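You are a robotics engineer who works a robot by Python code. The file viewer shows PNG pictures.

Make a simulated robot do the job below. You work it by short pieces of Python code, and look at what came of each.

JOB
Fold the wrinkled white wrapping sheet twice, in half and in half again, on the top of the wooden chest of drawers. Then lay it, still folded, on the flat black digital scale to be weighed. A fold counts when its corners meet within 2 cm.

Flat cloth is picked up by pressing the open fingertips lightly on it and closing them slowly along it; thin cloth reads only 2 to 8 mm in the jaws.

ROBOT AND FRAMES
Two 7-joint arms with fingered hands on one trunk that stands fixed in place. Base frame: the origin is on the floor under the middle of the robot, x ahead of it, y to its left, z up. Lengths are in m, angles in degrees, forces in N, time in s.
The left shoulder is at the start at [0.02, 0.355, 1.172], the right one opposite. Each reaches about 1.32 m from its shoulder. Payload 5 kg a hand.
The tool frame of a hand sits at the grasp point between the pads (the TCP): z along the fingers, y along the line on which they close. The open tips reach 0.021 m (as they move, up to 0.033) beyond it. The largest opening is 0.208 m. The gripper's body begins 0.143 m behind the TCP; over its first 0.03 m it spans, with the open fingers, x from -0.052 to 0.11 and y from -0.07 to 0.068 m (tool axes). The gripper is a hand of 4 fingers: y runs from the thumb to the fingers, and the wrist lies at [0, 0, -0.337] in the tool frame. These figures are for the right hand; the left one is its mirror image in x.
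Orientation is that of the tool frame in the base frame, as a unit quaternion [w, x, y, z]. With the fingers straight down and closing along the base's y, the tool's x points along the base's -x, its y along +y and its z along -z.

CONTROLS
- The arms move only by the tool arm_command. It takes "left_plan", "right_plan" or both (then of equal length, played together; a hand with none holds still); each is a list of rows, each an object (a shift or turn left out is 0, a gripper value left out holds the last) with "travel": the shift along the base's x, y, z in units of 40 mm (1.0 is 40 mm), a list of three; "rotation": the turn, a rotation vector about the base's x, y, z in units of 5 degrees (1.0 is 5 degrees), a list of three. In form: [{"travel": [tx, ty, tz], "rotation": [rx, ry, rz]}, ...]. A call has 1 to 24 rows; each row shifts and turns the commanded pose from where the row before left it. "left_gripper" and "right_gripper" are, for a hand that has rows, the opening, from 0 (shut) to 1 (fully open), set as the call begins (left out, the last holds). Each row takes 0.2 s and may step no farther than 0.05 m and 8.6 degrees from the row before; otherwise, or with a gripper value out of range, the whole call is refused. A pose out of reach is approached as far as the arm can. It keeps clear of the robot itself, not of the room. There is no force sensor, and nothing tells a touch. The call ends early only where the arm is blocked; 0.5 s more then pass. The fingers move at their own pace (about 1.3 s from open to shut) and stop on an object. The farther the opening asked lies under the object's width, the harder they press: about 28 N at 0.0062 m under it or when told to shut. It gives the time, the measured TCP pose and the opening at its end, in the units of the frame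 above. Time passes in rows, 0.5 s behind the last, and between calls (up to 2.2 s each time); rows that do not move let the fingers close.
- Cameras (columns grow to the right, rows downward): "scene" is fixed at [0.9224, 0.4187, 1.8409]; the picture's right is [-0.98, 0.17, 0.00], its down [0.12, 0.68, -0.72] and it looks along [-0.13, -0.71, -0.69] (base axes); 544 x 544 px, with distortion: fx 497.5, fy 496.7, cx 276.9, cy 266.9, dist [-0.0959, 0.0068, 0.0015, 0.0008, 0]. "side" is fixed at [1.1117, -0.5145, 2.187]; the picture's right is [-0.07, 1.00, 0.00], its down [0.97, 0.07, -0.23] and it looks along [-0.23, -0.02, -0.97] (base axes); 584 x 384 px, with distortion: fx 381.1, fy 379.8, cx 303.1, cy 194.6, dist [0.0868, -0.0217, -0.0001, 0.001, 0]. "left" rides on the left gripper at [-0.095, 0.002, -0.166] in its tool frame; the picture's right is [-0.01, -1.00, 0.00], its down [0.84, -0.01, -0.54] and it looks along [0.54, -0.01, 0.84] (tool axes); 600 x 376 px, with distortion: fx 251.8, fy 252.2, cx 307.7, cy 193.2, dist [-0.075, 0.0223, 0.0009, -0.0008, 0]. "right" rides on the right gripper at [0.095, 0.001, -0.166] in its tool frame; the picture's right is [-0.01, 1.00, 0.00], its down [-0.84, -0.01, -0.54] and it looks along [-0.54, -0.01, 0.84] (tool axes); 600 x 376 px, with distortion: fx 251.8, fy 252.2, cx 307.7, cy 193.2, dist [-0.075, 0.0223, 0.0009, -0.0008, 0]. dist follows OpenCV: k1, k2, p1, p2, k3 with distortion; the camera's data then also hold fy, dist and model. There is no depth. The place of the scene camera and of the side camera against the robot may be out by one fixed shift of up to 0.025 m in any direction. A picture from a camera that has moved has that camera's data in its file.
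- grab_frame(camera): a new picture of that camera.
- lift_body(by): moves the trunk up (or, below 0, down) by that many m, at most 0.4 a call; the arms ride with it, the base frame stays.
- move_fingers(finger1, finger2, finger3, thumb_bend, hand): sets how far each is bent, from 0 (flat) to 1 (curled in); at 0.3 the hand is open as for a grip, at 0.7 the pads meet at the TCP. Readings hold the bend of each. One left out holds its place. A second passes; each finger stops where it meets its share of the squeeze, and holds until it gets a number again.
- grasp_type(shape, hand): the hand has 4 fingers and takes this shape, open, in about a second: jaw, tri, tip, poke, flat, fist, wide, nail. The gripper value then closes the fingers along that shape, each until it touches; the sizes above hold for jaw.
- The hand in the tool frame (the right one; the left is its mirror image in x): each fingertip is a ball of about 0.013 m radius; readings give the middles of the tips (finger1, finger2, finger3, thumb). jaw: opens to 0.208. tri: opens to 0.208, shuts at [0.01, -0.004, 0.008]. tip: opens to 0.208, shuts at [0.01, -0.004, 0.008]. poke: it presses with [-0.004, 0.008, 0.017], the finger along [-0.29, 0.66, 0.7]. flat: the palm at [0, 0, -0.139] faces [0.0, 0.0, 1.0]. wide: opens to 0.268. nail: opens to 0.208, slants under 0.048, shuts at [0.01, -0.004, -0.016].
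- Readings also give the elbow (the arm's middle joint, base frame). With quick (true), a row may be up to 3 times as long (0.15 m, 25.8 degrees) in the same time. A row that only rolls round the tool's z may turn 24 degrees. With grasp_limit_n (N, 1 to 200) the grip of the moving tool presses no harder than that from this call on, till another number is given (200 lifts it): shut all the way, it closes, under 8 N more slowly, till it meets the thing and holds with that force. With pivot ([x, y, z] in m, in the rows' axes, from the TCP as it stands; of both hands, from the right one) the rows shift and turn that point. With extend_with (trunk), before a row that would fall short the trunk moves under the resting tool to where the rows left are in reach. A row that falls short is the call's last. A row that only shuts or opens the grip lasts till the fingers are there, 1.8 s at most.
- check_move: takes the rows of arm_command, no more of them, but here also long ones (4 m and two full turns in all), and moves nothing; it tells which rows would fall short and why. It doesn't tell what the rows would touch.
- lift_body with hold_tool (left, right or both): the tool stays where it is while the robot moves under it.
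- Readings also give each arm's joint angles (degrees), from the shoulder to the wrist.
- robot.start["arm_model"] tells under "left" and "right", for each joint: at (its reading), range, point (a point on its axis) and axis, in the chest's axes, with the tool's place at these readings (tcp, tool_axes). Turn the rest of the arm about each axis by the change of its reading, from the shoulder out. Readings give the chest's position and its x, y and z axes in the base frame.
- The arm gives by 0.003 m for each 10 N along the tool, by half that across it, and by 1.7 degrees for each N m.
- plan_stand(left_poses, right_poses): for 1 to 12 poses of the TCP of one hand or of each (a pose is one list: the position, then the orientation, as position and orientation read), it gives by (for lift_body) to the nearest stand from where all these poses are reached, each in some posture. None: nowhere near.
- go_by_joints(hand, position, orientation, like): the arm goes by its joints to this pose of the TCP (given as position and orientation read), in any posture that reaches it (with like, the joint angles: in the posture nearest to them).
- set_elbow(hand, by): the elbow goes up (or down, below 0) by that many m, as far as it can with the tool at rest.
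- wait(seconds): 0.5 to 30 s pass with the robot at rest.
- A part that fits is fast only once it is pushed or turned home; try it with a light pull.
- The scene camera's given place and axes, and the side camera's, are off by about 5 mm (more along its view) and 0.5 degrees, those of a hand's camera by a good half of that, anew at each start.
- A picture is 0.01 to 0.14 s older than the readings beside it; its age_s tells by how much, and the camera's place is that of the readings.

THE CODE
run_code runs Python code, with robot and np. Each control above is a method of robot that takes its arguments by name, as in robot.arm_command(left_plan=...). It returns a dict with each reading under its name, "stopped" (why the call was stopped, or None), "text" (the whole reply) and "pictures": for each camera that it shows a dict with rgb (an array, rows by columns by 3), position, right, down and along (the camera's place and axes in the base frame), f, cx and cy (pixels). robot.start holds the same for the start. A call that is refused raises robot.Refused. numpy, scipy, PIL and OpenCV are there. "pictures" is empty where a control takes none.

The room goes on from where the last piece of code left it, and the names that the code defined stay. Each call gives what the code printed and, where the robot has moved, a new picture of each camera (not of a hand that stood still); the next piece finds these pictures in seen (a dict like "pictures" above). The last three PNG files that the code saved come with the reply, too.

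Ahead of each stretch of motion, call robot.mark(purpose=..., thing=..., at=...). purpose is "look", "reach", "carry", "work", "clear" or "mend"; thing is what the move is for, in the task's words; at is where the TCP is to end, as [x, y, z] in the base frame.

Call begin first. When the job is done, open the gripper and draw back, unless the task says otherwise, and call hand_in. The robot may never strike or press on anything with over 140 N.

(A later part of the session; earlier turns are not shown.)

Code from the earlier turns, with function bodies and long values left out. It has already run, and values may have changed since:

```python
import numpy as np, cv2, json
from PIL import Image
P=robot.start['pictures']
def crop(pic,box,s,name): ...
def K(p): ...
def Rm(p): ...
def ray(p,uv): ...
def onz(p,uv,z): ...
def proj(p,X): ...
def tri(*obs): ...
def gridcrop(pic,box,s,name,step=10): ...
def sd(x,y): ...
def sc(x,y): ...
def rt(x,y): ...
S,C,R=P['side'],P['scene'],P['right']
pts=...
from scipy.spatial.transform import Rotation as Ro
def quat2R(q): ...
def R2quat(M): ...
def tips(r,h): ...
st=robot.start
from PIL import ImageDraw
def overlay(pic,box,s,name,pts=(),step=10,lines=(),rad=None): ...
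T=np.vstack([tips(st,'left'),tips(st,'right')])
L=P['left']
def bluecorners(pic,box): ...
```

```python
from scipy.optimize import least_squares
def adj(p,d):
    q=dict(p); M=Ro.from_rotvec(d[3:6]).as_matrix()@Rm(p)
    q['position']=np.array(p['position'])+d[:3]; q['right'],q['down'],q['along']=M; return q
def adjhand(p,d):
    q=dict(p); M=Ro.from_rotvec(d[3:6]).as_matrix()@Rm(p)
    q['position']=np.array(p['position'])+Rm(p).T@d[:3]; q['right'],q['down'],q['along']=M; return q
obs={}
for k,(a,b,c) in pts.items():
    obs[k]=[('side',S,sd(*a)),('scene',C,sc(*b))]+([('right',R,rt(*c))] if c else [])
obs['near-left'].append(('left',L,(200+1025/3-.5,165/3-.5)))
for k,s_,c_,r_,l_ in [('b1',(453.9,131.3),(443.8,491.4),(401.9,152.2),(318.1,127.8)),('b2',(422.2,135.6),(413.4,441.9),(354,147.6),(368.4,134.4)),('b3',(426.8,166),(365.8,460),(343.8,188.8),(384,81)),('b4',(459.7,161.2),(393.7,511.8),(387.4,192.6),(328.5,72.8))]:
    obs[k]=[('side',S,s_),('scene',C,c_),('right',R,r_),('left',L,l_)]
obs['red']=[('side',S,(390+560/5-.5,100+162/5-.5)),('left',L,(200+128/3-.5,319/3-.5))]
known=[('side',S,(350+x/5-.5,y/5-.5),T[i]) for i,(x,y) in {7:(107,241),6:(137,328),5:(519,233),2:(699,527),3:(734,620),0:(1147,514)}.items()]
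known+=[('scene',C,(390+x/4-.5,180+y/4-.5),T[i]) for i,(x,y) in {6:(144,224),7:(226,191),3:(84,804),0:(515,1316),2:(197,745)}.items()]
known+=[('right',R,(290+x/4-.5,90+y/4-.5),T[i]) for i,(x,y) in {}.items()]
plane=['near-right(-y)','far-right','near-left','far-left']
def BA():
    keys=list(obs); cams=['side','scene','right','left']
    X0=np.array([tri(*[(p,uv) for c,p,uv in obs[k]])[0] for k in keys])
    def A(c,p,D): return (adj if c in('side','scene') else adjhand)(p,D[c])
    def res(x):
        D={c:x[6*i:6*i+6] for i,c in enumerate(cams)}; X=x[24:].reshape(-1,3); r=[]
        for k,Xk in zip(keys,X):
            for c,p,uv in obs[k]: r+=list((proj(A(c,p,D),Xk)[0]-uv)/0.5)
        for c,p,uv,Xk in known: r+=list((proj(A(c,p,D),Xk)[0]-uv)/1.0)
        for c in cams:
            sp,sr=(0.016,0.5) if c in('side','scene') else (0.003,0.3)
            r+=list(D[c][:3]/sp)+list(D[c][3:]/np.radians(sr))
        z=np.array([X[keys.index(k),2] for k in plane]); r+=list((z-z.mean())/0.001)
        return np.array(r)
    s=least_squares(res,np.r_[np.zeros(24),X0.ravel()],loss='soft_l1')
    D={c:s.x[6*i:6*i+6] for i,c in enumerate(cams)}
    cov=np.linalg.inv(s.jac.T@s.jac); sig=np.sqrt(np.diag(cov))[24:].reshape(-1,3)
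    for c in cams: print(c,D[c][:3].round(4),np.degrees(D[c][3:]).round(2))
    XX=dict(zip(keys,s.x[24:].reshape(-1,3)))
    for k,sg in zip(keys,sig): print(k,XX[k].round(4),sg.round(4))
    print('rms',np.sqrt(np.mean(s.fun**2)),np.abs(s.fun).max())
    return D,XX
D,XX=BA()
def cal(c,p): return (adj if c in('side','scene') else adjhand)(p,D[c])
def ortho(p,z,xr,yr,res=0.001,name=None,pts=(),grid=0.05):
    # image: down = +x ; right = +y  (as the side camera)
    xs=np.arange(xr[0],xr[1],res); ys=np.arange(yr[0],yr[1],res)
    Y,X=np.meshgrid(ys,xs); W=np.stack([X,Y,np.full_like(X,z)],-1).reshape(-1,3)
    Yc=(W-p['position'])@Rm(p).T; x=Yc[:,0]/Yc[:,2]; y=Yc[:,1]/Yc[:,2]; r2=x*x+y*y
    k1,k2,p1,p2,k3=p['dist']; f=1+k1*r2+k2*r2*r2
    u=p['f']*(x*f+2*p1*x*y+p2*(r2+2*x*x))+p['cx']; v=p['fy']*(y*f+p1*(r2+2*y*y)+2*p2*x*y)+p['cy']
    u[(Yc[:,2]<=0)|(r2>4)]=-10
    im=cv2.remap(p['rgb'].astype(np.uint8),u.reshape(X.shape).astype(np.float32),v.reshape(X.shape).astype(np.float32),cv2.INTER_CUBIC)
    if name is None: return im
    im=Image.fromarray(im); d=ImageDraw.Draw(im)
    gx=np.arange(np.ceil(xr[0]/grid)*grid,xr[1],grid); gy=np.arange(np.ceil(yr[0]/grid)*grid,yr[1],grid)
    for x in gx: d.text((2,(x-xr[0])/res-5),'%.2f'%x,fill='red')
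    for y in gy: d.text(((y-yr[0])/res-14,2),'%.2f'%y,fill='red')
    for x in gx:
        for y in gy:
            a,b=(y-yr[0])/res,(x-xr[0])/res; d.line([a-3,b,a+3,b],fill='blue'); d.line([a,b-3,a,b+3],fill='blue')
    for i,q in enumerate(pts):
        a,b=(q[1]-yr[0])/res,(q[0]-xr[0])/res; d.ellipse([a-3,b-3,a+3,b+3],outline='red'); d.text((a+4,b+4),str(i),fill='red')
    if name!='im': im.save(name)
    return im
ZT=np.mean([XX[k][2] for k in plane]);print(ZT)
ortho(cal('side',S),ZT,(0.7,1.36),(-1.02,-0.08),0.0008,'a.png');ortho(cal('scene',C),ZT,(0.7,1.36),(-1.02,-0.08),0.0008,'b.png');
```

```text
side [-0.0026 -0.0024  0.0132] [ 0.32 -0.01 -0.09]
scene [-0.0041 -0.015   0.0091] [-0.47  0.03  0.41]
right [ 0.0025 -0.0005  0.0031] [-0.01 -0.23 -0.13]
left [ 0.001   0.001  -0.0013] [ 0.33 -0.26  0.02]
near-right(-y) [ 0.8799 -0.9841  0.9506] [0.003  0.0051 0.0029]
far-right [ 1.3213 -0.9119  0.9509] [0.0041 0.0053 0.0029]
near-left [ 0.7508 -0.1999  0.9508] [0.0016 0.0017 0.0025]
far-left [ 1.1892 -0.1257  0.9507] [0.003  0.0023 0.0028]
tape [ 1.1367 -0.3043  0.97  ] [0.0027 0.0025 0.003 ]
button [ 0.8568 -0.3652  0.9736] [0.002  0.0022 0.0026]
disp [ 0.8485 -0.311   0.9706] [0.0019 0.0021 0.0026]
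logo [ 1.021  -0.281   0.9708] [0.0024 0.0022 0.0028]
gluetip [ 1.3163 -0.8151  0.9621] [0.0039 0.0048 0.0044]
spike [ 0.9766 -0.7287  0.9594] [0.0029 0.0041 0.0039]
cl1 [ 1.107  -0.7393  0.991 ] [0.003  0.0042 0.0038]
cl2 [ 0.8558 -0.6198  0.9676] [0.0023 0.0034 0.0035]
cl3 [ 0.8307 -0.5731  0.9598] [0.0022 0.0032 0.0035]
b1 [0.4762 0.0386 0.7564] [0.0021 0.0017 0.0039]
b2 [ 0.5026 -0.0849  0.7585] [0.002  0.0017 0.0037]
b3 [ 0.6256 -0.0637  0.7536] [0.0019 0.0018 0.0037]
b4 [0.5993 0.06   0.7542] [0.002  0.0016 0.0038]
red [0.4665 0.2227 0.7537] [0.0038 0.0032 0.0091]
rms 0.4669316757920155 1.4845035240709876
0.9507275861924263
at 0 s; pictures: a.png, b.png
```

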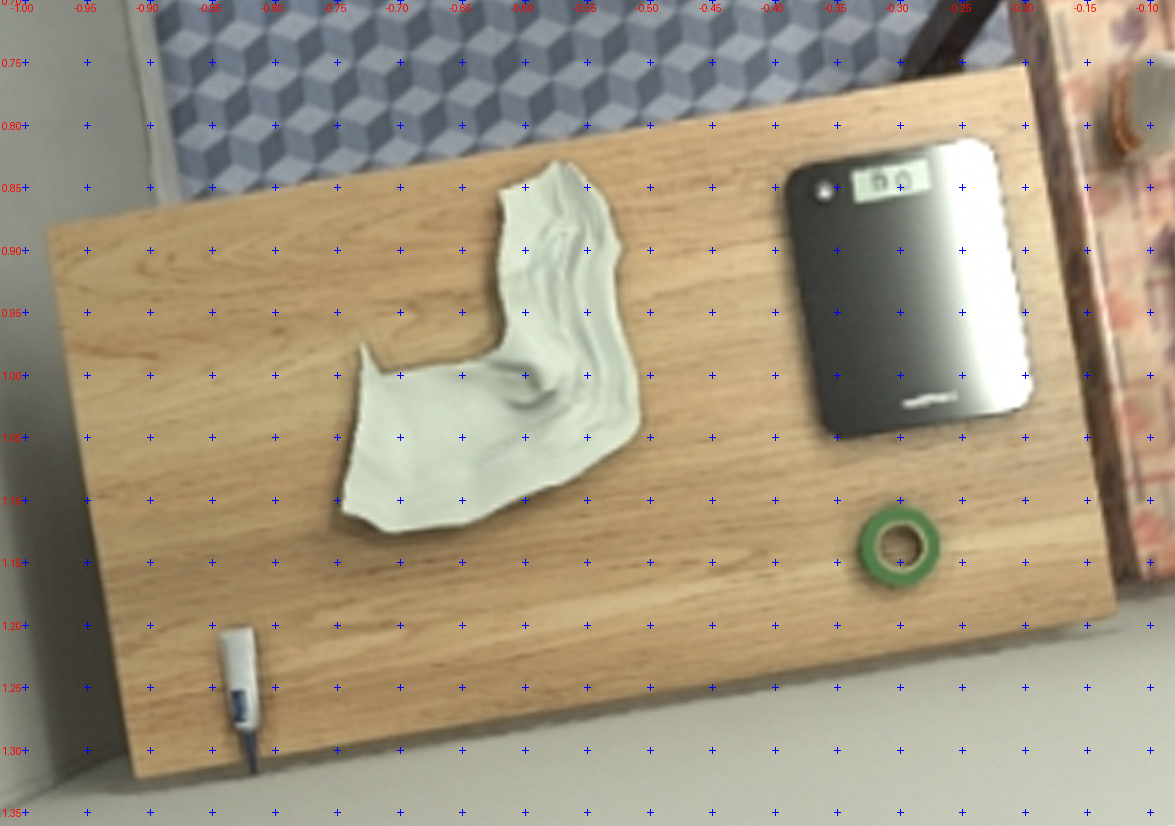

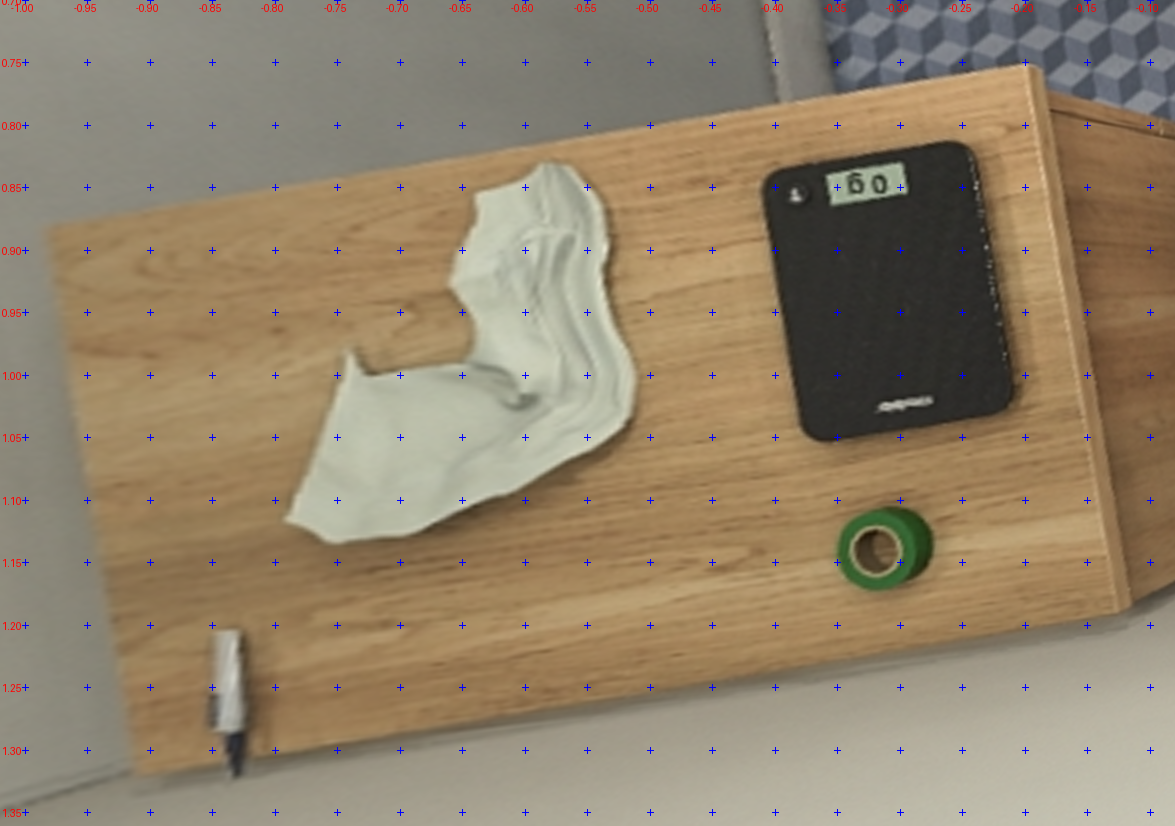

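```python
def grab(c,n=1):
    ps=[robot.grab_frame(camera=c)['pictures'][c] for i in range(n)]
    p=dict(ps[-1]); p['rgb']=np.mean([q['rgb'].astype(float) for q in ps],0); return p
r=robot.grab_frame(camera='side'); print(r['text'])
Sa=grab('side',6); Ca=grab('scene',6)
def enh(pic,box,s,name,lo=120,hi=235):
    g=pic['rgb'][box[1]:box[3],box[0]:box[2]].astype(np.float32)
    g=cv2.resize(g,None,fx=s,fy=s,interpolation=cv2.INTER_LANCZOS4)
    g=np.clip((g-lo)/(hi-lo),0,1)*255
    Image.fromarray(g.astype(np.uint8)).save(name)
enh(Sa,(220,188,320,292),9,'a.png',140,235); enh(Ca,(125,210,255,292),8,'b.png',120,215)
def Rdown(yaw=0,tilt=0,tdir=0):
    # fingers down, closing along y turned by yaw; then fingers lean by tilt toward heading tdir
    M=Ro.from_euler('z',yaw,degrees=True).as_matrix()@np.diag([-1.,1,-1])
    ax=np.array([np.sin(np.radians(tdir)),-np.cos(np.radians(tdir)),0])
    return Ro.from_rotvec(ax*np.radians(tilt)).as_matrix()@M
for h,sy in (('right',-.355),('left',.355)):
  for p in [(0.85,-0.55),(1.0,-0.5),(0.95,-0.75),(1.11,-0.74),(1.15,-0.5)]:
    out=[]
    for tilt in (0,20,40,60):
        hd=np.degrees(np.arctan2(p[1]-sy,p[0]))
        pose=[p[0],p[1],0.975]+R2quat(Rdown(hd,tilt,hd))
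        try:
            r=robot.plan_stand(**{h+'_poses':[pose]}); out.append((tilt,r.get('by')))
        except Exception as e: out.append((tilt,str(e)))
    print(h,p,out)
print(r)
```

```text
taken
right (0.85, -0.55) [(0, 0.0), (20, 0.0), (40, 0.0), (60, 0.0)]
right (1.0, -0.5) [(0, None), (20, 0.0), (40, 0.0), (60, 0.0)]
right (0.95, -0.75) [(0, None), (20, 0.0), (40, 0.0), (60, 0.0)]
right (1.11, -0.74) [(0, None), (20, None), (40, None), (60, 0.0)]
right (1.15, -0.5) [(0, None), (20, None), (40, 0.0), (60, 0.0)]
left (0.85, -0.55) [(0, None), (20, None), (40, None), (60, None)]
left (1.0, -0.5) [(0, None), (20, None), (40, None), (60, None)]
left (0.95, -0.75) [(0, None), (20, None), (40, None), (60, None)]
left (1.11, -0.74) [(0, None), (20, None), (40, None), (60, None)]
left (1.15, -0.5) [(0, None), (20, None), (40, None), (60, None)]
{'stopped': None, 'text': 'by: None', 'by': None, 'pictures': {}}
at 0 s; pictures: scene, side, a.png, b.png
```

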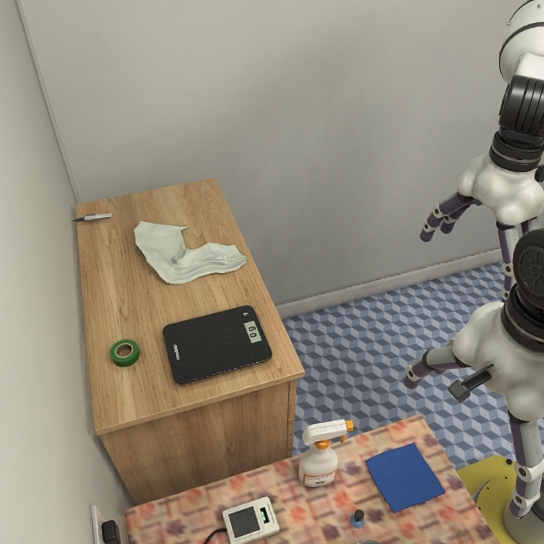

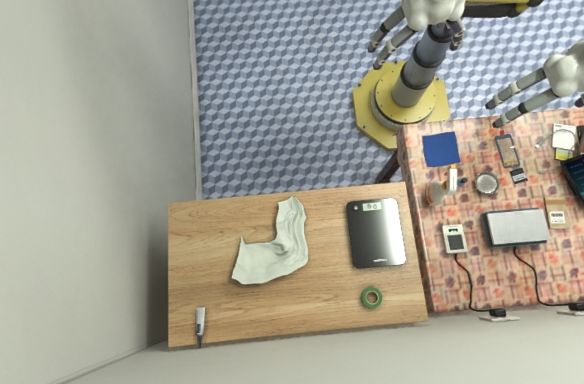

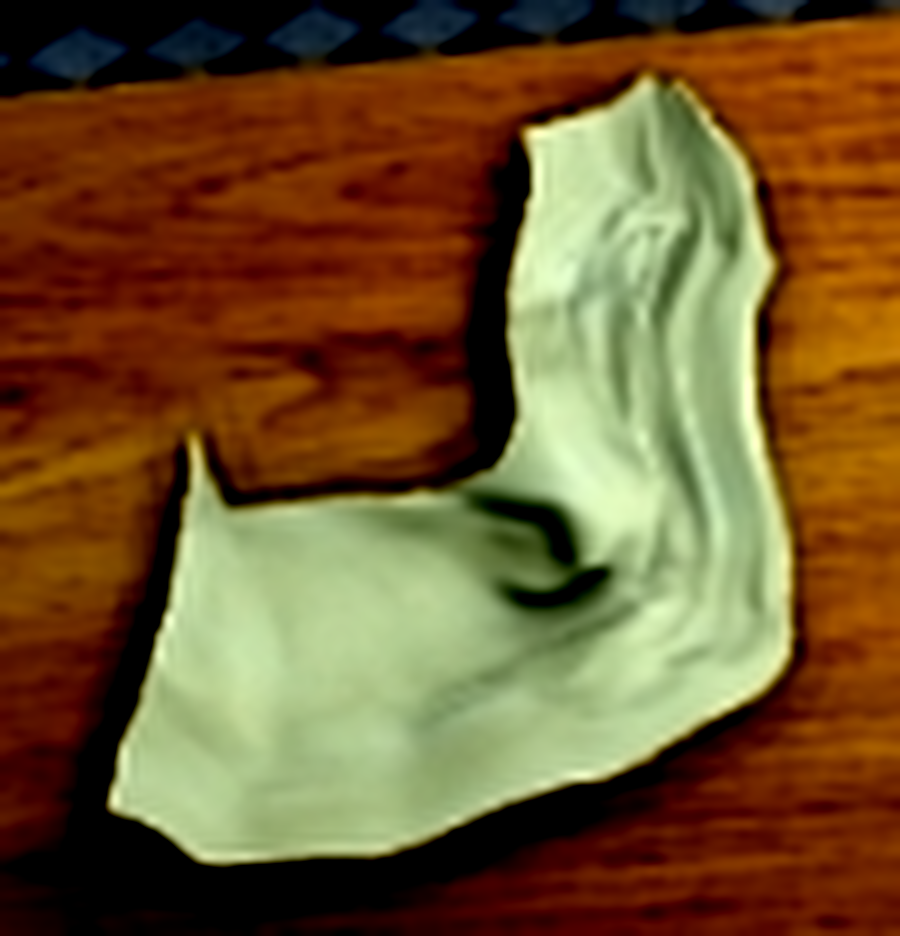

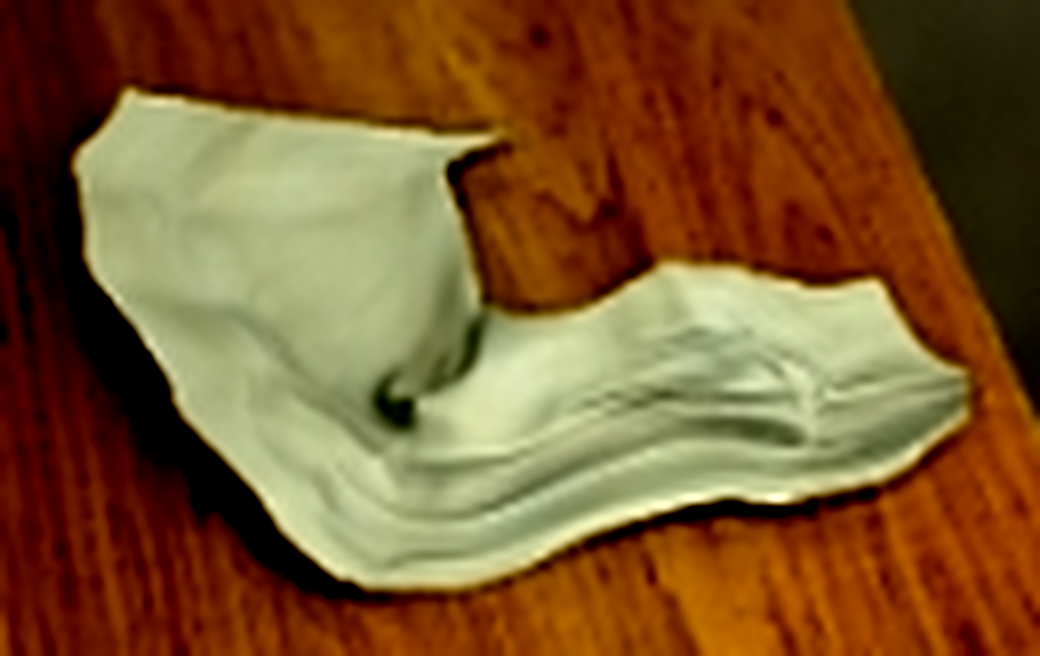

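```python
def head(p): return np.degrees(np.arctan2(p[1]+.355,p[0]-.02))
for p in [(0.9,-0.55),(0.95,-0.55),(1.0,-0.5),(0.97,-0.73),(1.05,-0.6),(1.11,-0.74),(1.15,-0.5)]:
    hd=head(p); row=[]
    for flip in (0,180):
        for tilt in range(0,75,5):
            r=robot.plan_stand(right_poses=[[p[0],p[1],0.975]+R2quat(Rdown(hd+flip,tilt,hd))])
            if r['by'] is not None: row.append((flip,tilt,r['by'])); break
    print(p,round(np.hypot(p[0]-.02,p[1]+.355),3),row)
for p in [(0.82,-0.45),(0.85,-0.55),(0.9,-0.5),(0.9,-0.3)]:
    hd=np.degrees(np.arctan2(p[1]-.355,p[0]-.02)); row=[]
    for tilt in range(30,95,10):
        r=robot.plan_stand(left_poses=[[p[0],p[1],0.985]+R2quat(Rdown(hd,tilt,hd))]); row.append((tilt,r['by']))
    print('left',p,row)
cur={'p':np.array(st['right_position']),'R':quat2R(st['right_orientation'])}
def row_between(p0,R0,p1,R1):
    return {'travel':((np.array(p1)-p0)/0.04).tolist(),'rotation':(np.degrees(Ro.from_matrix(R1@R0.T).as_rotvec())/5).tolist()}
for flip in (0,180,-180):
    p1=np.array([0.95,-0.62,1.10]);hd=head(p1)
    pm=(cur['p']+p1)/2; Rmid=Rdown((18.4+hd+flip)/2,17,hd)
    print(flip,robot.check_move(right_plan=[row_between(cur['p'],cur['R'],pm,Rmid),row_between(pm,Rmid,p1,Rdown(hd+flip,35,hd))])['text'])
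```

```text
(0.9, -0.55) 0.901 [(0, 0, 0.0), (180, 0, 0.0)]
(0.95, -0.55) 0.95 [(0, 5, 0.0), (180, 5, 0.0)]
(1.0, -0.5) 0.991 [(0, 15, 0.0), (180, 15, 0.0)]
(0.97, -0.73) 1.021 [(0, 20, 0.0), (180, 20, 0.0)]
(1.05, -0.6) 1.059 [(0, 25, 0.0), (180, 25, 0.0)]
(1.11, -0.74) 1.156 [(0, 45, 0.0), (180, 45, 0.0)]
(1.15, -0.5) 1.139 [(0, 40, 0.0), (180, 40, 0.0)]
left (0.82, -0.45) [(30, None), (40, None), (50, 0.0), (60, 0.0), (70, 0.0), (80, -0.1), (90, -0.1)]
left (0.85, -0.55) [(30, None), (40, None), (50, None), (60, None), (70, None), (80, None), (90, None)]
left (0.9, -0.5) [(30, None), (40, None), (50, None), (60, None), (70, None), (80, 0.0), (90, None)]
left (0.9, -0.3) [(30, None), (40, 0.0), (50, 0.0), (60, 0.0), (70, 0.0), (80, 0.0), (90, 0.0)]
0 every row is in reach
right fingertips at the last pose, as now bent (base frame): [[0.964, -0.504, 1.076], [1.009, -0.517, 1.109], [0.946, -0.74, 1.109], [0.899, -0.727, 1.076]]
180 every row is in reach
right fingertips at the last pose, as now bent (base frame): [[0.946, -0.74, 1.109], [0.9, -0.727, 1.076], [0.964, -0.504, 1.076], [1.01, -0.516, 1.11]]
-180 right hand would fall short: row 1, 2 (row 1: joint 2, 7 at its end (1 is at the shoulder); short by 0.137 m and 45.0 degrees; another posture of the arm reaches the last pose; with extend_with the robot looks for a place from which the rows are in reach)
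right fingertips at the last pose, as now bent (base frame): [[0.946, -0.74, 1.109], [0.9, -0.727, 1.076], [0.964, -0.504, 1.076], [1.01, -0.516, 1.11]]
at 0 s; pictures: scene, side
```

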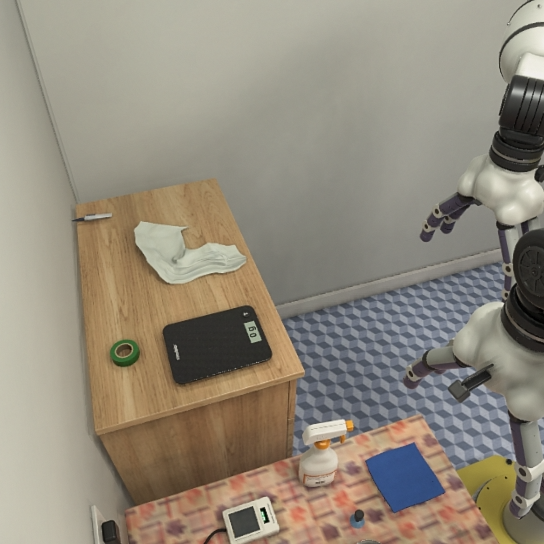

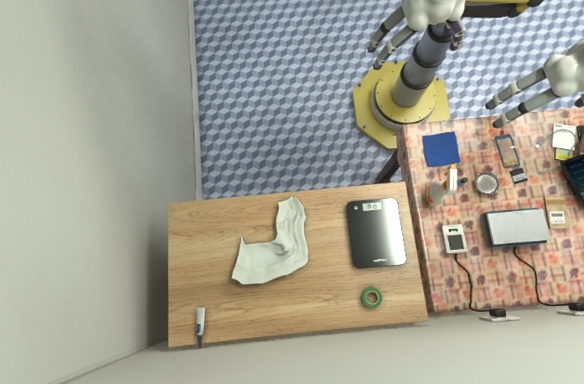

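```python
from scipy.spatial.transform import Slerp
from scipy.interpolate import PchipInterpolator, CubicSpline
last={'r':st}
def rows_from(poses,p0=None,R0=None):
    p=cur['p'] if p0 is None else p0; Rr=cur['R'] if R0 is None else R0; out=[]
    for q,M in poses: out.append(row_between(p,Rr,q,M)); p,Rr=np.array(q),M
    return out
def path(way,v=0.04,w=7.5,ease=True,p0=None,R0=None):
    """way: list of (p,R); smooth path through them, cut into rows of at most v m / w degrees"""
    ps=[cur['p'] if p0 is None else np.array(p0)]+[np.array(a,float) for a,b in way]; Rs=[cur['R'] if R0 is None else R0]
    for a,b in way: Rs.append(Rs[-1] if b is None else b)
    seg=[max(np.linalg.norm(ps[i+1]-ps[i])/v,np.degrees(Ro.from_matrix(Rs[i+1]@Rs[i].T).magnitude())/w,1e-3) for i in range(len(way))]
    t=np.r_[0,np.cumsum(seg)]; f=PchipInterpolator(t,np.array(ps)); g=Slerp(t,Ro.from_matrix(np.array(Rs)))
    n=max(1,int(np.ceil(t[-1]-1e-6)))+(1 if ease and t[-1]>2 else 0)
    while True:
        wts=np.ones(n)
        if ease and n>3: wts[0]=wts[-1]=0.5
        s=np.clip(np.cumsum(wts)/wts.sum()*t[-1],0,t[-1])
        poses=[(f(x),g(x).as_matrix()) for x in s]
        rr=rows_from(poses,ps[0],Rs[0])
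        if all(np.linalg.norm(r['travel'])*0.04<0.0495 and np.linalg.norm(r['rotation'])*5<8.5 for r in rr): return poses
        n+=1
def show(r):
    Rr=quat2R(r['right_orientation'])
    print('t',r['time'],'stopped',r['stopped'],'p',r['right_position'],'err mm',((np.array(r['right_position'])-cur['p'])*1000).round(1),'rot err',np.degrees(Ro.from_matrix(Rr@cur['R'].T).as_rotvec()).round(1),'gap',r['right_finger_gap'])
    print('  joints',r['right_joint angles'],'elbow',r['right_elbow'],'bend',r['right_bend']); print('  tips',tips(r,'right').round(4).tolist())
def play(poses,grip=None,check=True,**kw):
    for i in range(0,len(poses),24):
        ch=poses[i:i+24]; rr=rows_from(ch)
        if check:
            t=robot.check_move(right_plan=rr)['text']
            if not t.startswith('every row'): print('NOT IN REACH',t); return None
        a=dict(kw)
        if grip is not None and i==0: a['right_gripper']=float(grip)
        r=robot.arm_command(right_plan=rr,**a); last['r']=r
        cur['p'],cur['R']=np.array(ch[-1][0]),ch[-1][1]
        if r['stopped']:
            show(r); print(r['text']); cur['p']=np.array(r['right_position']); cur['R']=quat2R(r['right_orientation']); return r
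    show(r); return r
p1=np.array([0.95,-0.62,1.11]);hd=head(p1)
pm=(cur['p']+p1)/2+[0,0,0.02]
poses=path([(pm,Rdown((18.4+hd+180)/2,17,hd)),(p1,Rdown(hd+180,35,hd))]); print(len(poses))
robot.mark(purpose='reach',thing='wrinkled white wrapping sheet',at=p1.tolist())
r=play(poses)
```

```text
21
t 4.7 stopped None p [0.9487, -0.6204, 1.109] err mm [-1.3 -0.4 -1. ] rot err [0.1 0.3 0. ] gap 0.2081
  joints [-51.4, 131.6, 53.1, 79.2, -88.4, 62.5, -45.7] elbow [0.3152, -0.7151, 1.3785] bend [0.3, 0.3, 0.3, 0.3]
  tips [[0.9439, -0.7409, 1.119], [0.899, -0.7267, 1.0843], [0.9623, -0.5035, 1.0853], [1.009, -0.515, 1.1195]]
at 5 s; pictures: scene, right, side
```

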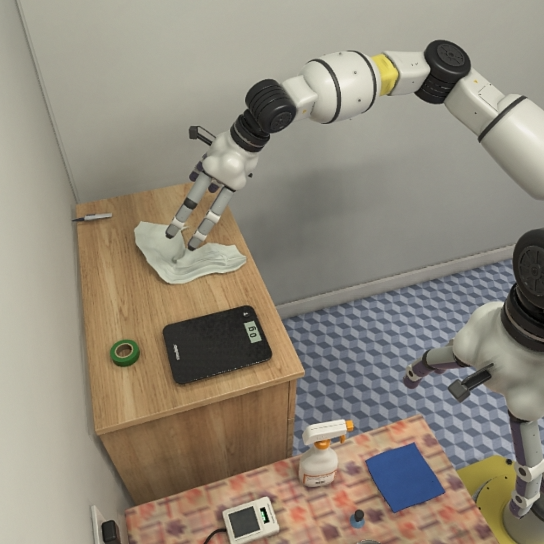

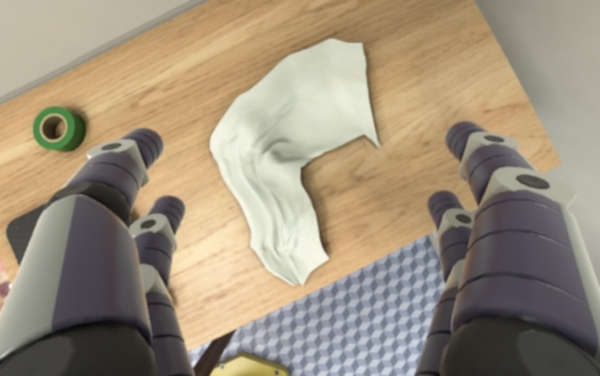

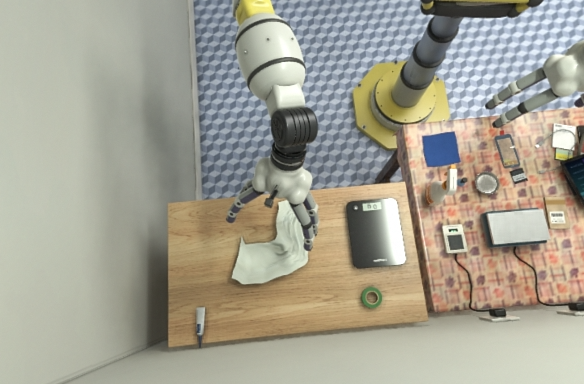

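```python
R1=grab('right',6); S1=grab('side',3); C1=grab('scene',3)
enh(R1,(195,25,395,295),4,'a.png',130,245)
overlay(R1,(195,25,395,295),4,'b.png',step=20)
ortho(cal('right',R1),ZT,(0.7,1.36),(-1.02,-0.08),0.0008,'c.png');
```

```text
at 5 s; pictures: a.png, b.png, c.png
```

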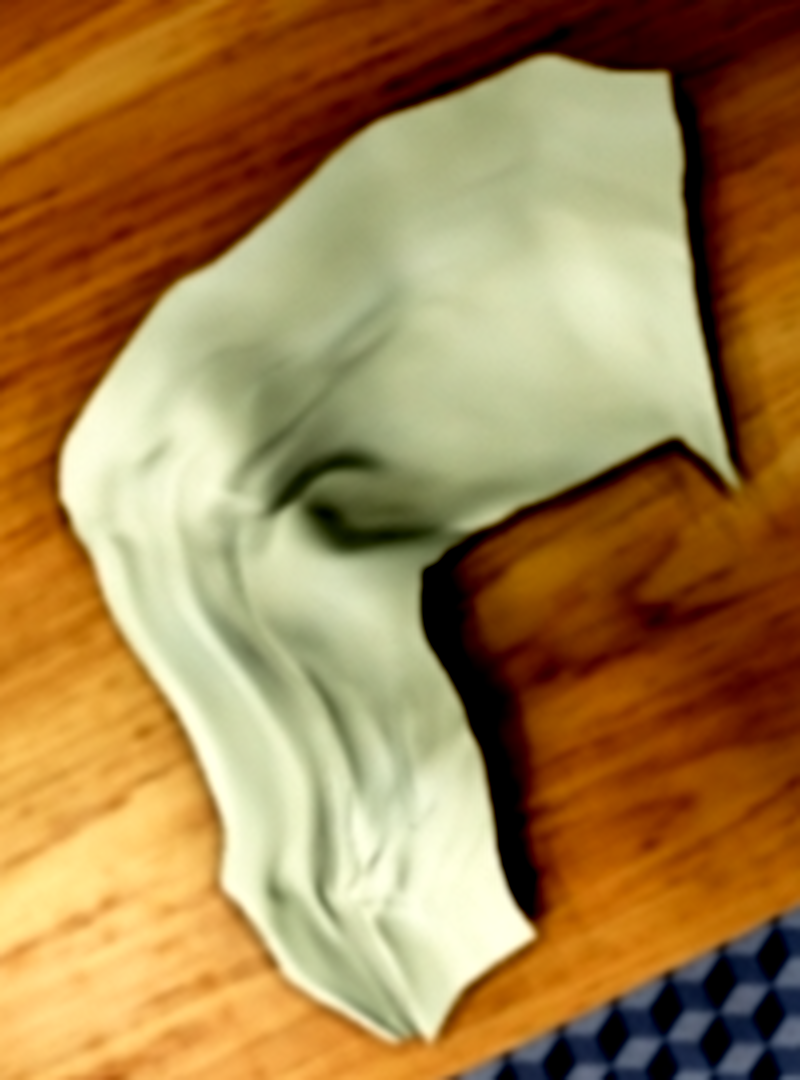

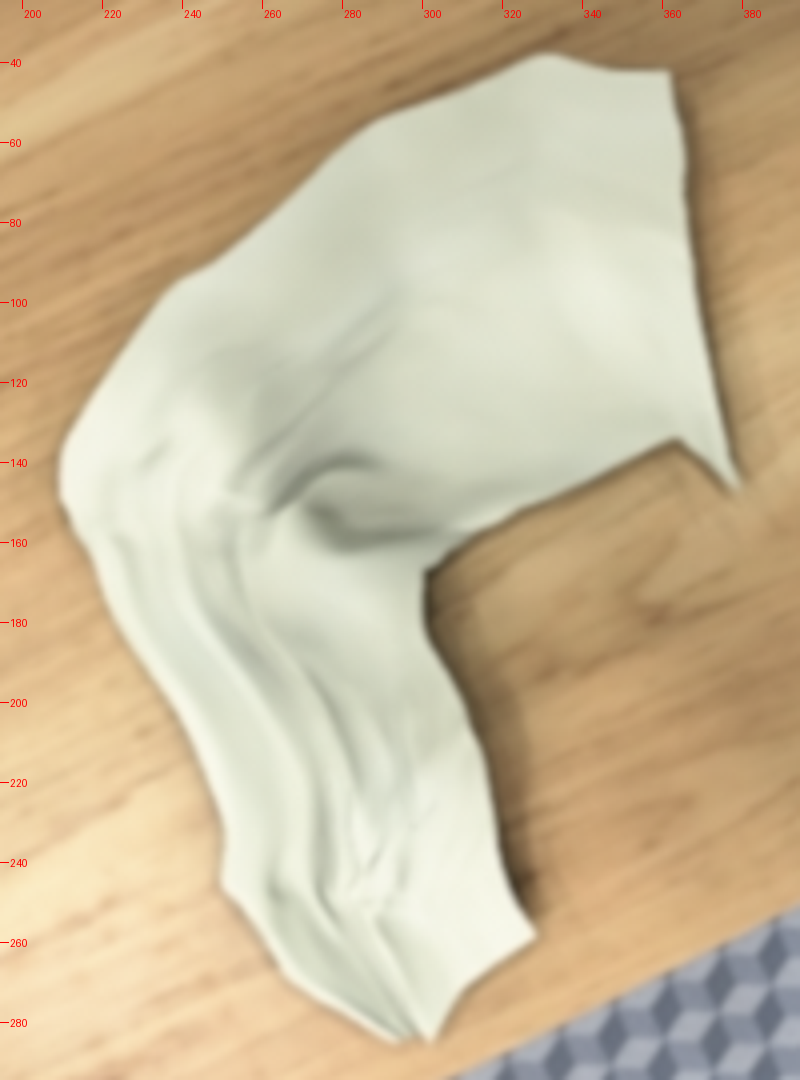

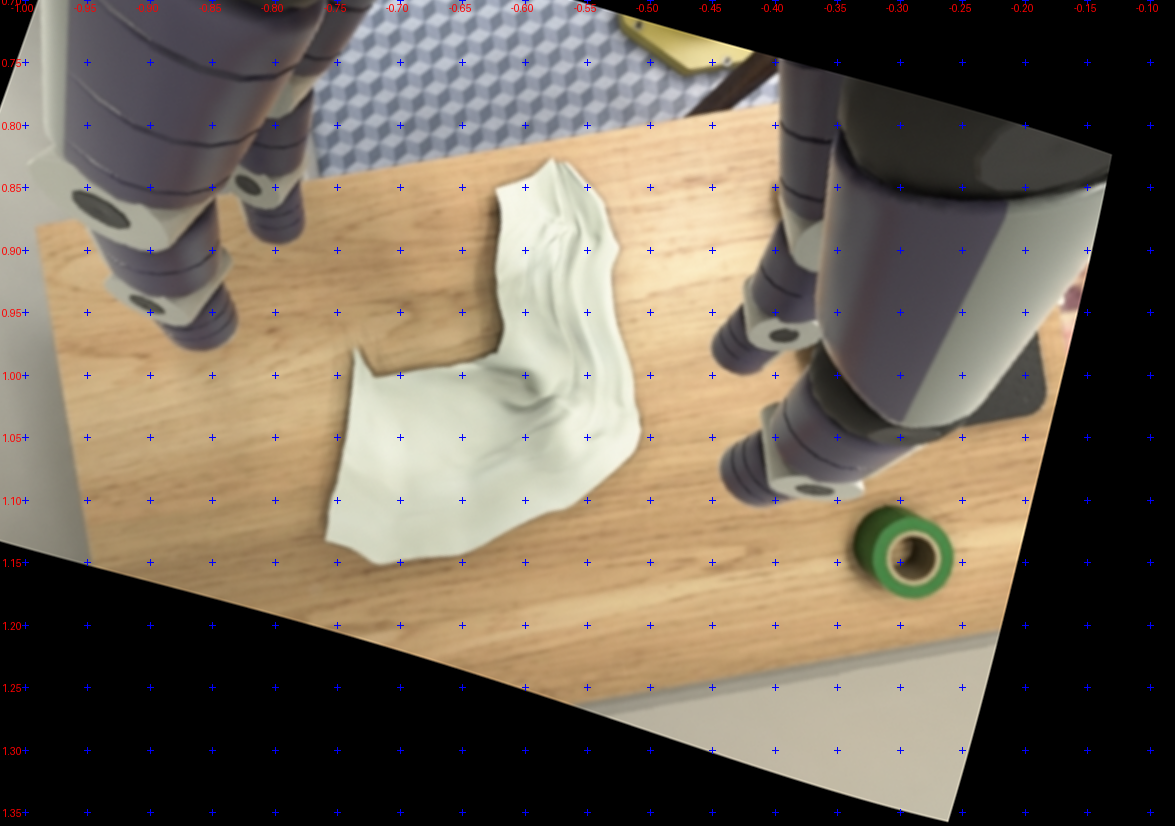

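```python
r1=last['r']; T1=tips(r1,'right')
overlay(cal('side',S1),(215,150,335,270),8,'a.png',T1,20,rad=.013)
overlay(cal('scene',C1),(150,170,250,270),9,'b.png',T1,20,rad=.013)
overlay(cal('right',R1),(60,90,580,270),2,'c.png',T1,20,rad=.013)
def hp(im,s=6):
    g=cv2.cvtColor(im,cv2.COLOR_RGB2GRAY).astype(np.float32); g=np.log(g+5)
    return cv2.GaussianBlur(g,(0,0),1.5)-cv2.GaussianBlur(g,(0,0),s)
def wood(im):
    f=im.astype(float); return (f[...,0]-f[...,2]>40)&(f[...,0]>110)
xr,yr=(0.7,1.36),(-1.02,-0.08)
def match(pa,pb,h=28,sr=14,thr=0.7):
    A=ortho(pa,ZT,xr,yr);B=ortho(pb,ZT,xr,yr);a,b=hp(A),hp(B);m=cv2.erode((wood(A)&wood(B)).astype(np.uint8),np.ones((13,13)));out=[]
    for i in range(h+sr,a.shape[0]-h-sr,30):
        for j in range(h+sr,a.shape[1]-h-sr,30):
            if m[i-h:i+h,j-h:j+h].mean()<1: continue
            c=cv2.matchTemplate(b[i-h-sr:i+h+sr,j-h-sr:j+h+sr],a[i-h:i+h,j-h:j+h],cv2.TM_CCOEFF_NORMED)
            k=np.unravel_index(c.argmax(),c.shape)
            if c.max()<thr or min(k)==0 or max(k)==2*sr: continue
            sub=lambda l,m_,r_:0.5*(l-r_)/(l-2*m_+r_)
            di=k[0]-sr+sub(c[k[0]-1,k[1]],c[k],c[k[0]+1,k[1]]);dj=k[1]-sr+sub(c[k[0],k[1]-1],c[k],c[k[0],k[1]+1])
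            Xa=np.array([xr[0]+i*.001,yr[0]+j*.001,ZT]);Xb=Xa+[di*.001,dj*.001,0]
            out.append((Xa,Xb,c.max()))
    return out
M1=match(cal('side',Sa),cal('right',R1)); M2=match(cal('side',Sa),cal('scene',Ca))
for M in (M1,M2):
    print(len(M))
    for a,b,c in M[::max(1,len(M)//14)]: print(a[:2].round(2),((b-a)*1000)[:2].round(1),round(c,2))
```

```text
47
[ 0.83 -0.44] [-0.9 -3.8] 0.86
[ 0.89 -0.71] [-1.  -4.4] 0.95
[ 0.92 -0.74] [-0.7 -4.6] 0.92
[ 0.95 -0.68] [-0.7 -4.2] 0.97
[ 1.04 -0.92] [ 0.8 -7.1] 0.9
[ 1.04 -0.83] [ 0.2 -4.8] 0.95
[ 1.07 -0.86] [ 0.9 -5.9] 0.93
[ 1.1  -0.89] [ 0.8 -6.2] 0.93
[ 1.1 -0.8] [ 0.8 -5.2] 0.94
[ 1.13 -0.8 ] [ 1.  -5.2] 0.96
[ 1.16 -0.56] [-0.3 -4.3] 0.97
[ 1.16 -0.47] [-0.9 -3.6] 0.98
[ 1.16 -0.38] [-1.3 -4.5] 0.94
[ 1.19 -0.59] [ 0.  -3.7] 0.98
[ 1.19 -0.5 ] [-0.9 -3.4] 0.98
[ 1.19 -0.41] [-1.3 -4.3] 0.93
102
[ 0.86 -0.47] [ 0.  -1.2] 0.94
[ 0.92 -0.89] [-0.4 -0.5] 0.9
[ 0.92 -0.47] [-0.  -1.1] 0.95
[ 0.95 -0.44] [-0.2 -1.1] 0.89
[ 0.98 -0.44] [-0.  -1.2] 0.89
[ 1.01 -0.44] [ 0.2 -1.5] 0.94
[ 1.07 -0.86] [-0.2 -0.5] 0.91
[ 1.1 -0.5] [-0.2 -1.8] 0.87
[ 1.13 -0.86] [-0.9  0.7] 0.87
[ 1.13 -0.23] [-0.3 -2.2] 0.94
[ 1.16 -0.56] [-0.3 -2.2] 0.94
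[ 1.16 -0.2 ] [-0.2 -1.2] 0.9
[ 1.19 -0.62] [-0.9 -0.4] 0.95
[ 1.19 -0.41] [-0.9 -0.4] 0.89
[ 1.22 -0.59] [-0.9 -0.4] 0.94
at 5 s; pictures: a.png, b.png, c.png
```

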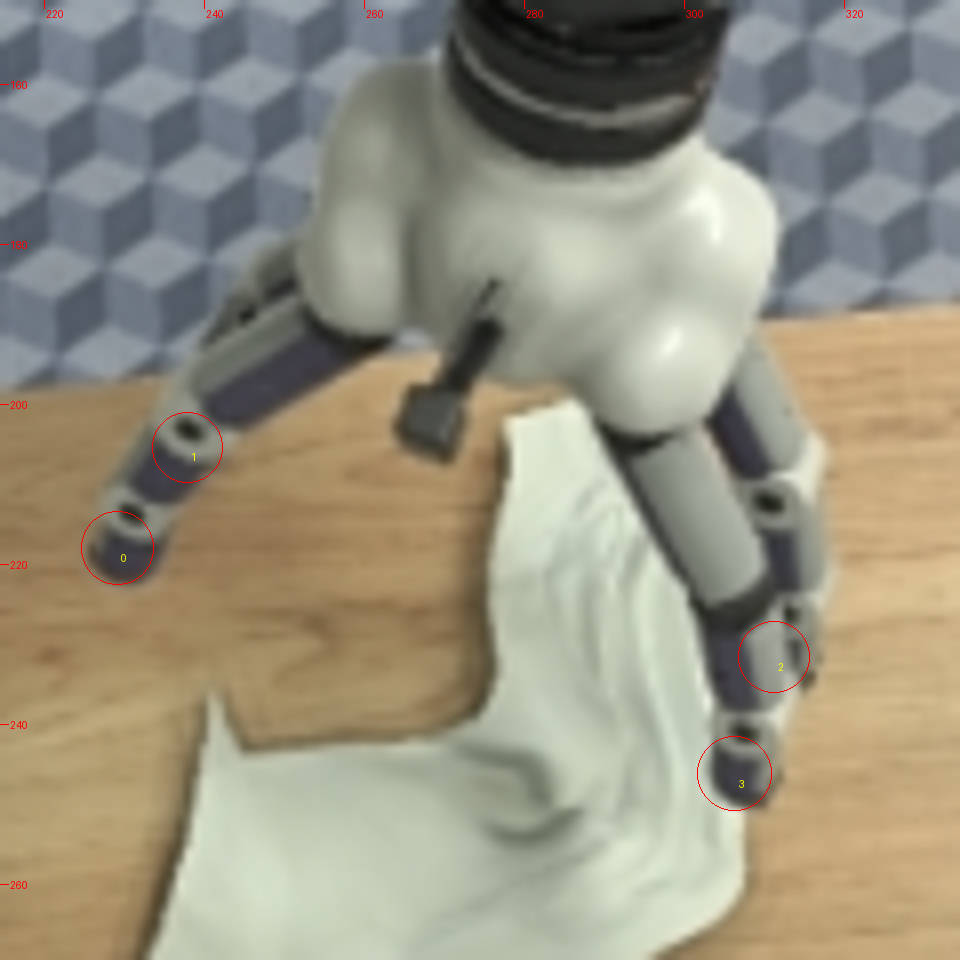

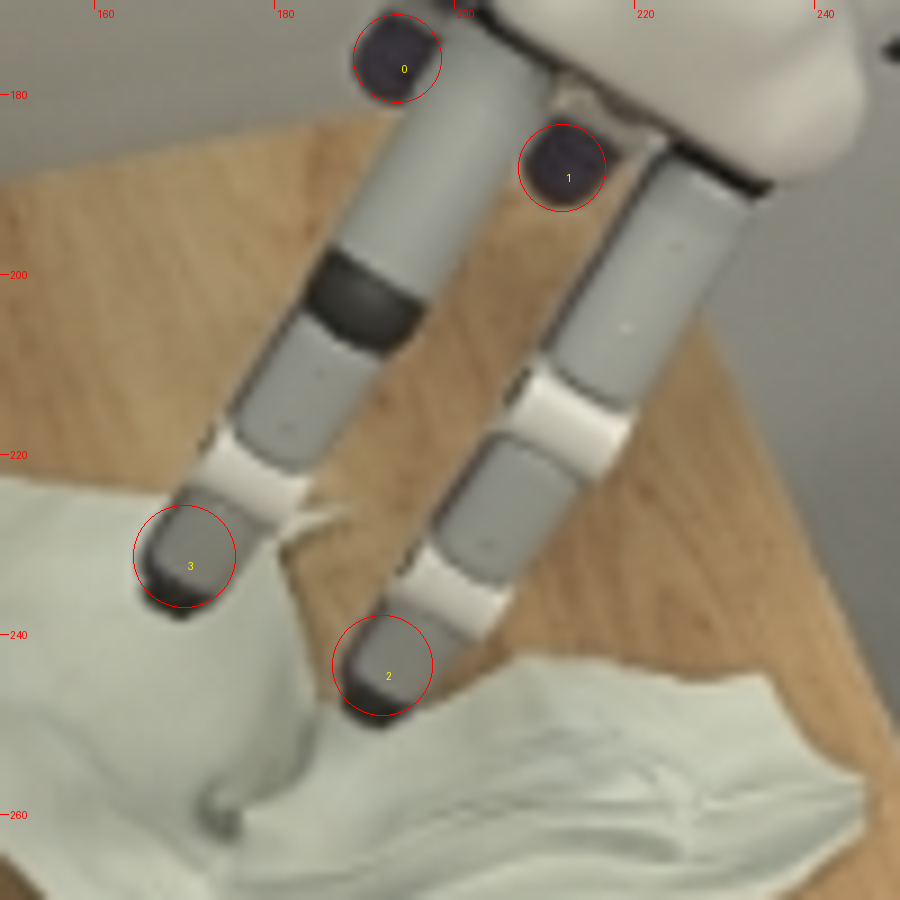

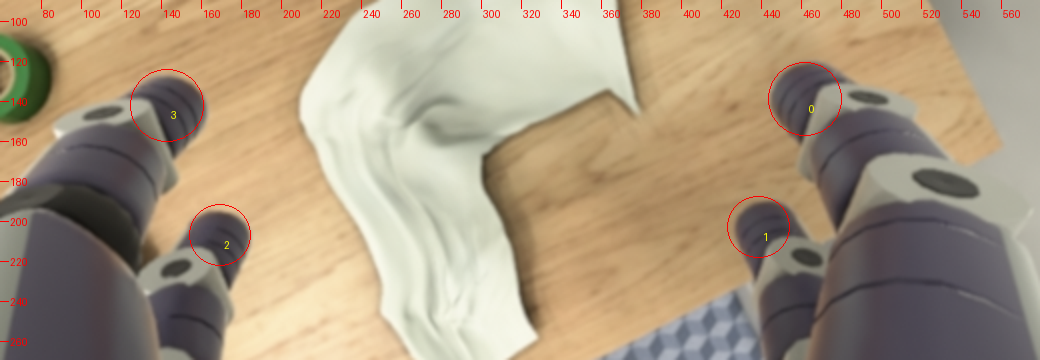

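```python
pm_=[]  # plane matches: (camA,picA,uvA,camB,picB,uvB)
for M,(ca,pa,cb,pb) in ((M1,('side',Sa,'right',R1)),(M2[::2],('side',Sa,'scene',Ca))):
    for a,b,c in M:
        if c>0.85: pm_.append((ca,pa,proj(cal(ca,pa),a)[0],cb,pb,proj(cal(cb,pb),b)[0]))
known+=[('scene',C1,(150+x/9-.5,170+y/9-.5),T1[i]) for i,(x,y) in {0:(396,62),1:(564,165),2:(385,680),3:(186,570)}.items()]
known+=[('side',S1,(215+x/8-.5,150+y/8-.5),T1[i]) for i,(x,y) in {0:(123,548),3:(742,772)}.items()]
known+=[('right',R1,(60+x/2-.5,90+y/2-.5),T1[i]) for i,(x,y) in {0:(807,101),1:(762,228),2:(217,239),3:(170,109)}.items()]
def r1z(x,y): return (195+x/4-.5,25+y/4-.5)
for k,uv in {'spike':(741,493),'cl1':(671,71),'cl2':(538,935),'cl3':(432,1044)}.items(): obs[k].append(('right',R1,r1z(*uv)))
obs['near-right(-y)'].append(('right',R1,(60+1003/2-.5,90+146/2-.5)))
def BA2():
    keys=list(obs); cams=['side','scene','right','left']
    X0=np.array([XX[k] for k in keys])
    def res(x):
        Dd={c:x[6*i:6*i+6] for i,c in enumerate(cams)}; zt=x[24]; X=x[25:].reshape(-1,3); r=[]; cache={}
        def A(c,p):
            if id(p) not in cache: cache[id(p)]=(adj if c in('side','scene') else adjhand)(p,Dd[c])
            return cache[id(p)]
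        for k,Xk in zip(keys,X):
            for c,p,uv in obs[k]: r+=list((proj(A(c,p),Xk)[0]-uv)/0.6)
        for c,p,uv,Xk in known: r+=list((proj(A(c,p),Xk)[0]-uv)/1.0)
        for ca,pa,ua,cb,pb,ub in pm_: r+=list((onz(A(ca,pa),ua,zt)-onz(A(cb,pb),ub,zt))[:2]/0.001)
        for c in cams:
            sp,sr=(0.016,0.5) if c in('side','scene') else (0.003,0.3)
            r+=list(Dd[c][:3]/sp)+list(Dd[c][3:]/np.radians(sr))
        r+=[(X[keys.index(k),2]-zt)/0.001 for k in plane]
        return np.array(r)
    s=least_squares(res,np.r_[np.concatenate([D[c] for c in cams]),ZT,X0.ravel()],loss='soft_l1',x_scale=0.01,max_nfev=15)
    Dd={c:s.x[6*i:6*i+6] for i,c in enumerate(cams)}
    sig=np.sqrt(np.diag(np.linalg.inv(s.jac.T@s.jac)))
    for c in cams: print(c,Dd[c][:3].round(4),np.degrees(Dd[c][3:]).round(2))
    X2=dict(zip(keys,s.x[25:].reshape(-1,3)))
    for k in keys: print(k,X2[k].round(4))
    print('ZT',s.x[24],sig[24],'rms',np.sqrt(np.mean(s.fun**2)),np.abs(s.fun).max())
    return Dd,X2,s.x[24]
D,XX,ZT=BA2()
def clothmask(p,s=4):
    f=cv2.resize(p['rgb'].astype(np.float32),None,fx=s,fy=s,interpolation=cv2.INTER_CUBIC)
    return f
def outline(p,seed,s=4,tol=None):
    f=clothmask(p,s); u,v=proj(p,seed)[0]; i,j=int((v+.5)*s),int((u+.5)*s)
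    ch=(f[...,0]-f[...,2])/(f.sum(-1)+1)
    m=((ch<0.075)&(f[...,1]>125)&(f[...,1]>f[...,2]+2)).astype(np.uint8)
    n,lab=cv2.connectedComponents(m); mm=(lab==lab[i,j]).astype(np.uint8)
    c=max(cv2.findContours(mm,cv2.RETR_EXTERNAL,cv2.CHAIN_APPROX_NONE)[0],key=len)[:,0]
    return (c+.5)/s-.5
cR,cS,cC=cal('right',R1),cal('side',Sa),cal('scene',Ca)
oR,oS,oC=[outline(p,[1.06,-0.66,0.97]) for p in (cR,cS,cC)]
print(len(oR),len(oS),len(oC))
from scipy.spatial import cKDTree
tS,tC=cKDTree(oS),cKDTree(oC)
zs=np.arange(ZT-0.005,ZT+0.06,0.001); sel=oR[::25]
cost=np.array([[0]*len(zs)]*len(sel),float); XS=[]
for i,uv in enumerate(sel):
    d=ray(cR,uv); X=cR['position']+np.outer((zs-cR['position'][2])/d[2],d); XS.append(X)
    cost[i]=tS.query(proj(cS,X))[0]**2+tC.query(proj(cC,X))[0]**2
acc=cost.copy(); bp=np.zeros_like(cost,int); pen=0.03*(np.arange(len(zs))[:,None]-np.arange(len(zs))[None])**2
for i in range(1,len(sel)):
    m=acc[i-1][None]+pen; bp[i]=m.argmin(1); acc[i]+=m.min(1)
k=acc[-1].argmin(); O3=[]
for i in range(len(sel)-1,-1,-1): O3.append(XS[i][k]); k=bp[i,k]
O3=np.array(O3[::-1])
im=ortho(cS,ZT+0.015,(0.78,1.18),(-0.85,-0.43),0.0004,'im'); d=ImageDraw.Draw(im)
for X in O3[::2]:
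    a,b=(X[1]+0.85)/.0004,(X[0]-0.78)/.0004; d.ellipse([a-2,b-2,a+2,b+2],fill='red'); d.text((a+3,b+3),'%d'%round((X[2]-ZT)*1000),fill='black')
im.save('a.png')
hull=cv2.convexHull(O3[:,:2].astype(np.float32))[:,0]
for a in range(0,90,5):
    u=np.array([np.cos(np.radians(a)),np.sin(np.radians(a))]);n=np.array([-u[1],u[0]]); print(a,np.ptp(hull@u).round(3),np.ptp(hull@n).round(3),(np.ptp(hull@u)*np.ptp(hull@n)).round(4))
print(cv2.minAreaRect(hull*1000))
```

```text
side [-0.0002 -0.0061  0.014 ] [ 0.23 -0.04 -0.19]
scene [-0.0039 -0.0149  0.0108] [-0.48  0.04  0.3 ]
right [ 0.0033 -0.0017  0.0035] [ 0.05  0.03 -0.31]
left [ 0.0018  0.0016 -0.0012] [ 0.23 -0.29 -0.07]
near-right(-y) [ 0.8811 -0.9879  0.9512]
far-right [ 1.3217 -0.916   0.9514]
near-left [ 0.7512 -0.202   0.9507]
far-left [ 1.1908 -0.1285  0.9507]
tape [ 1.1381 -0.3081  0.9692]
button [ 0.8573 -0.3683  0.9727]
disp [ 0.849  -0.314   0.9697]
logo [ 1.0221 -0.2843  0.9698]
gluetip [ 1.3168 -0.819   0.9629]
spike [ 0.9763 -0.7332  0.9587]
cl1 [ 1.1079 -0.7434  0.9923]
cl2 [ 0.8558 -0.6233  0.9671]
cl3 [ 0.8293 -0.5785  0.9575]
b1 [0.477  0.0373 0.7556]
b2 [ 0.5031 -0.0864  0.7577]
b3 [ 0.6263 -0.0655  0.7527]
b4 [0.6002 0.0586 0.753 ]
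red [0.4671 0.2217 0.7525]
ZT 0.9512216199025739 0.0010439430407902079 rms 0.48631920576282034 2.2377882705301166
2548 1085 1108
0 0.293 0.232 0.068
5 0.281 0.237 0.0667
10 0.27 0.249 0.0673
15 0.258 0.263 0.0679
20 0.245 0.276 0.0677
25 0.234 0.289 0.0675
30 0.226 0.3 0.0677
35 0.221 0.309 0.0682
40 0.217 0.316 0.0684
45 0.211 0.321 0.0678
50 0.207 0.325 0.0674
55 0.214 0.327 0.07
60 0.22 0.327 0.0718
65 0.224 0.325 0.0727
70 0.227 0.323 0.0731
75 0.227 0.318 0.0724
80 0.227 0.312 0.0706
85 0.226 0.304 0.0686
((978.6885986328125, -638.094482421875), (276.6864929199219, 239.60353088378906), 6.814752101898193)
at 5 s; pictures: a.png
```

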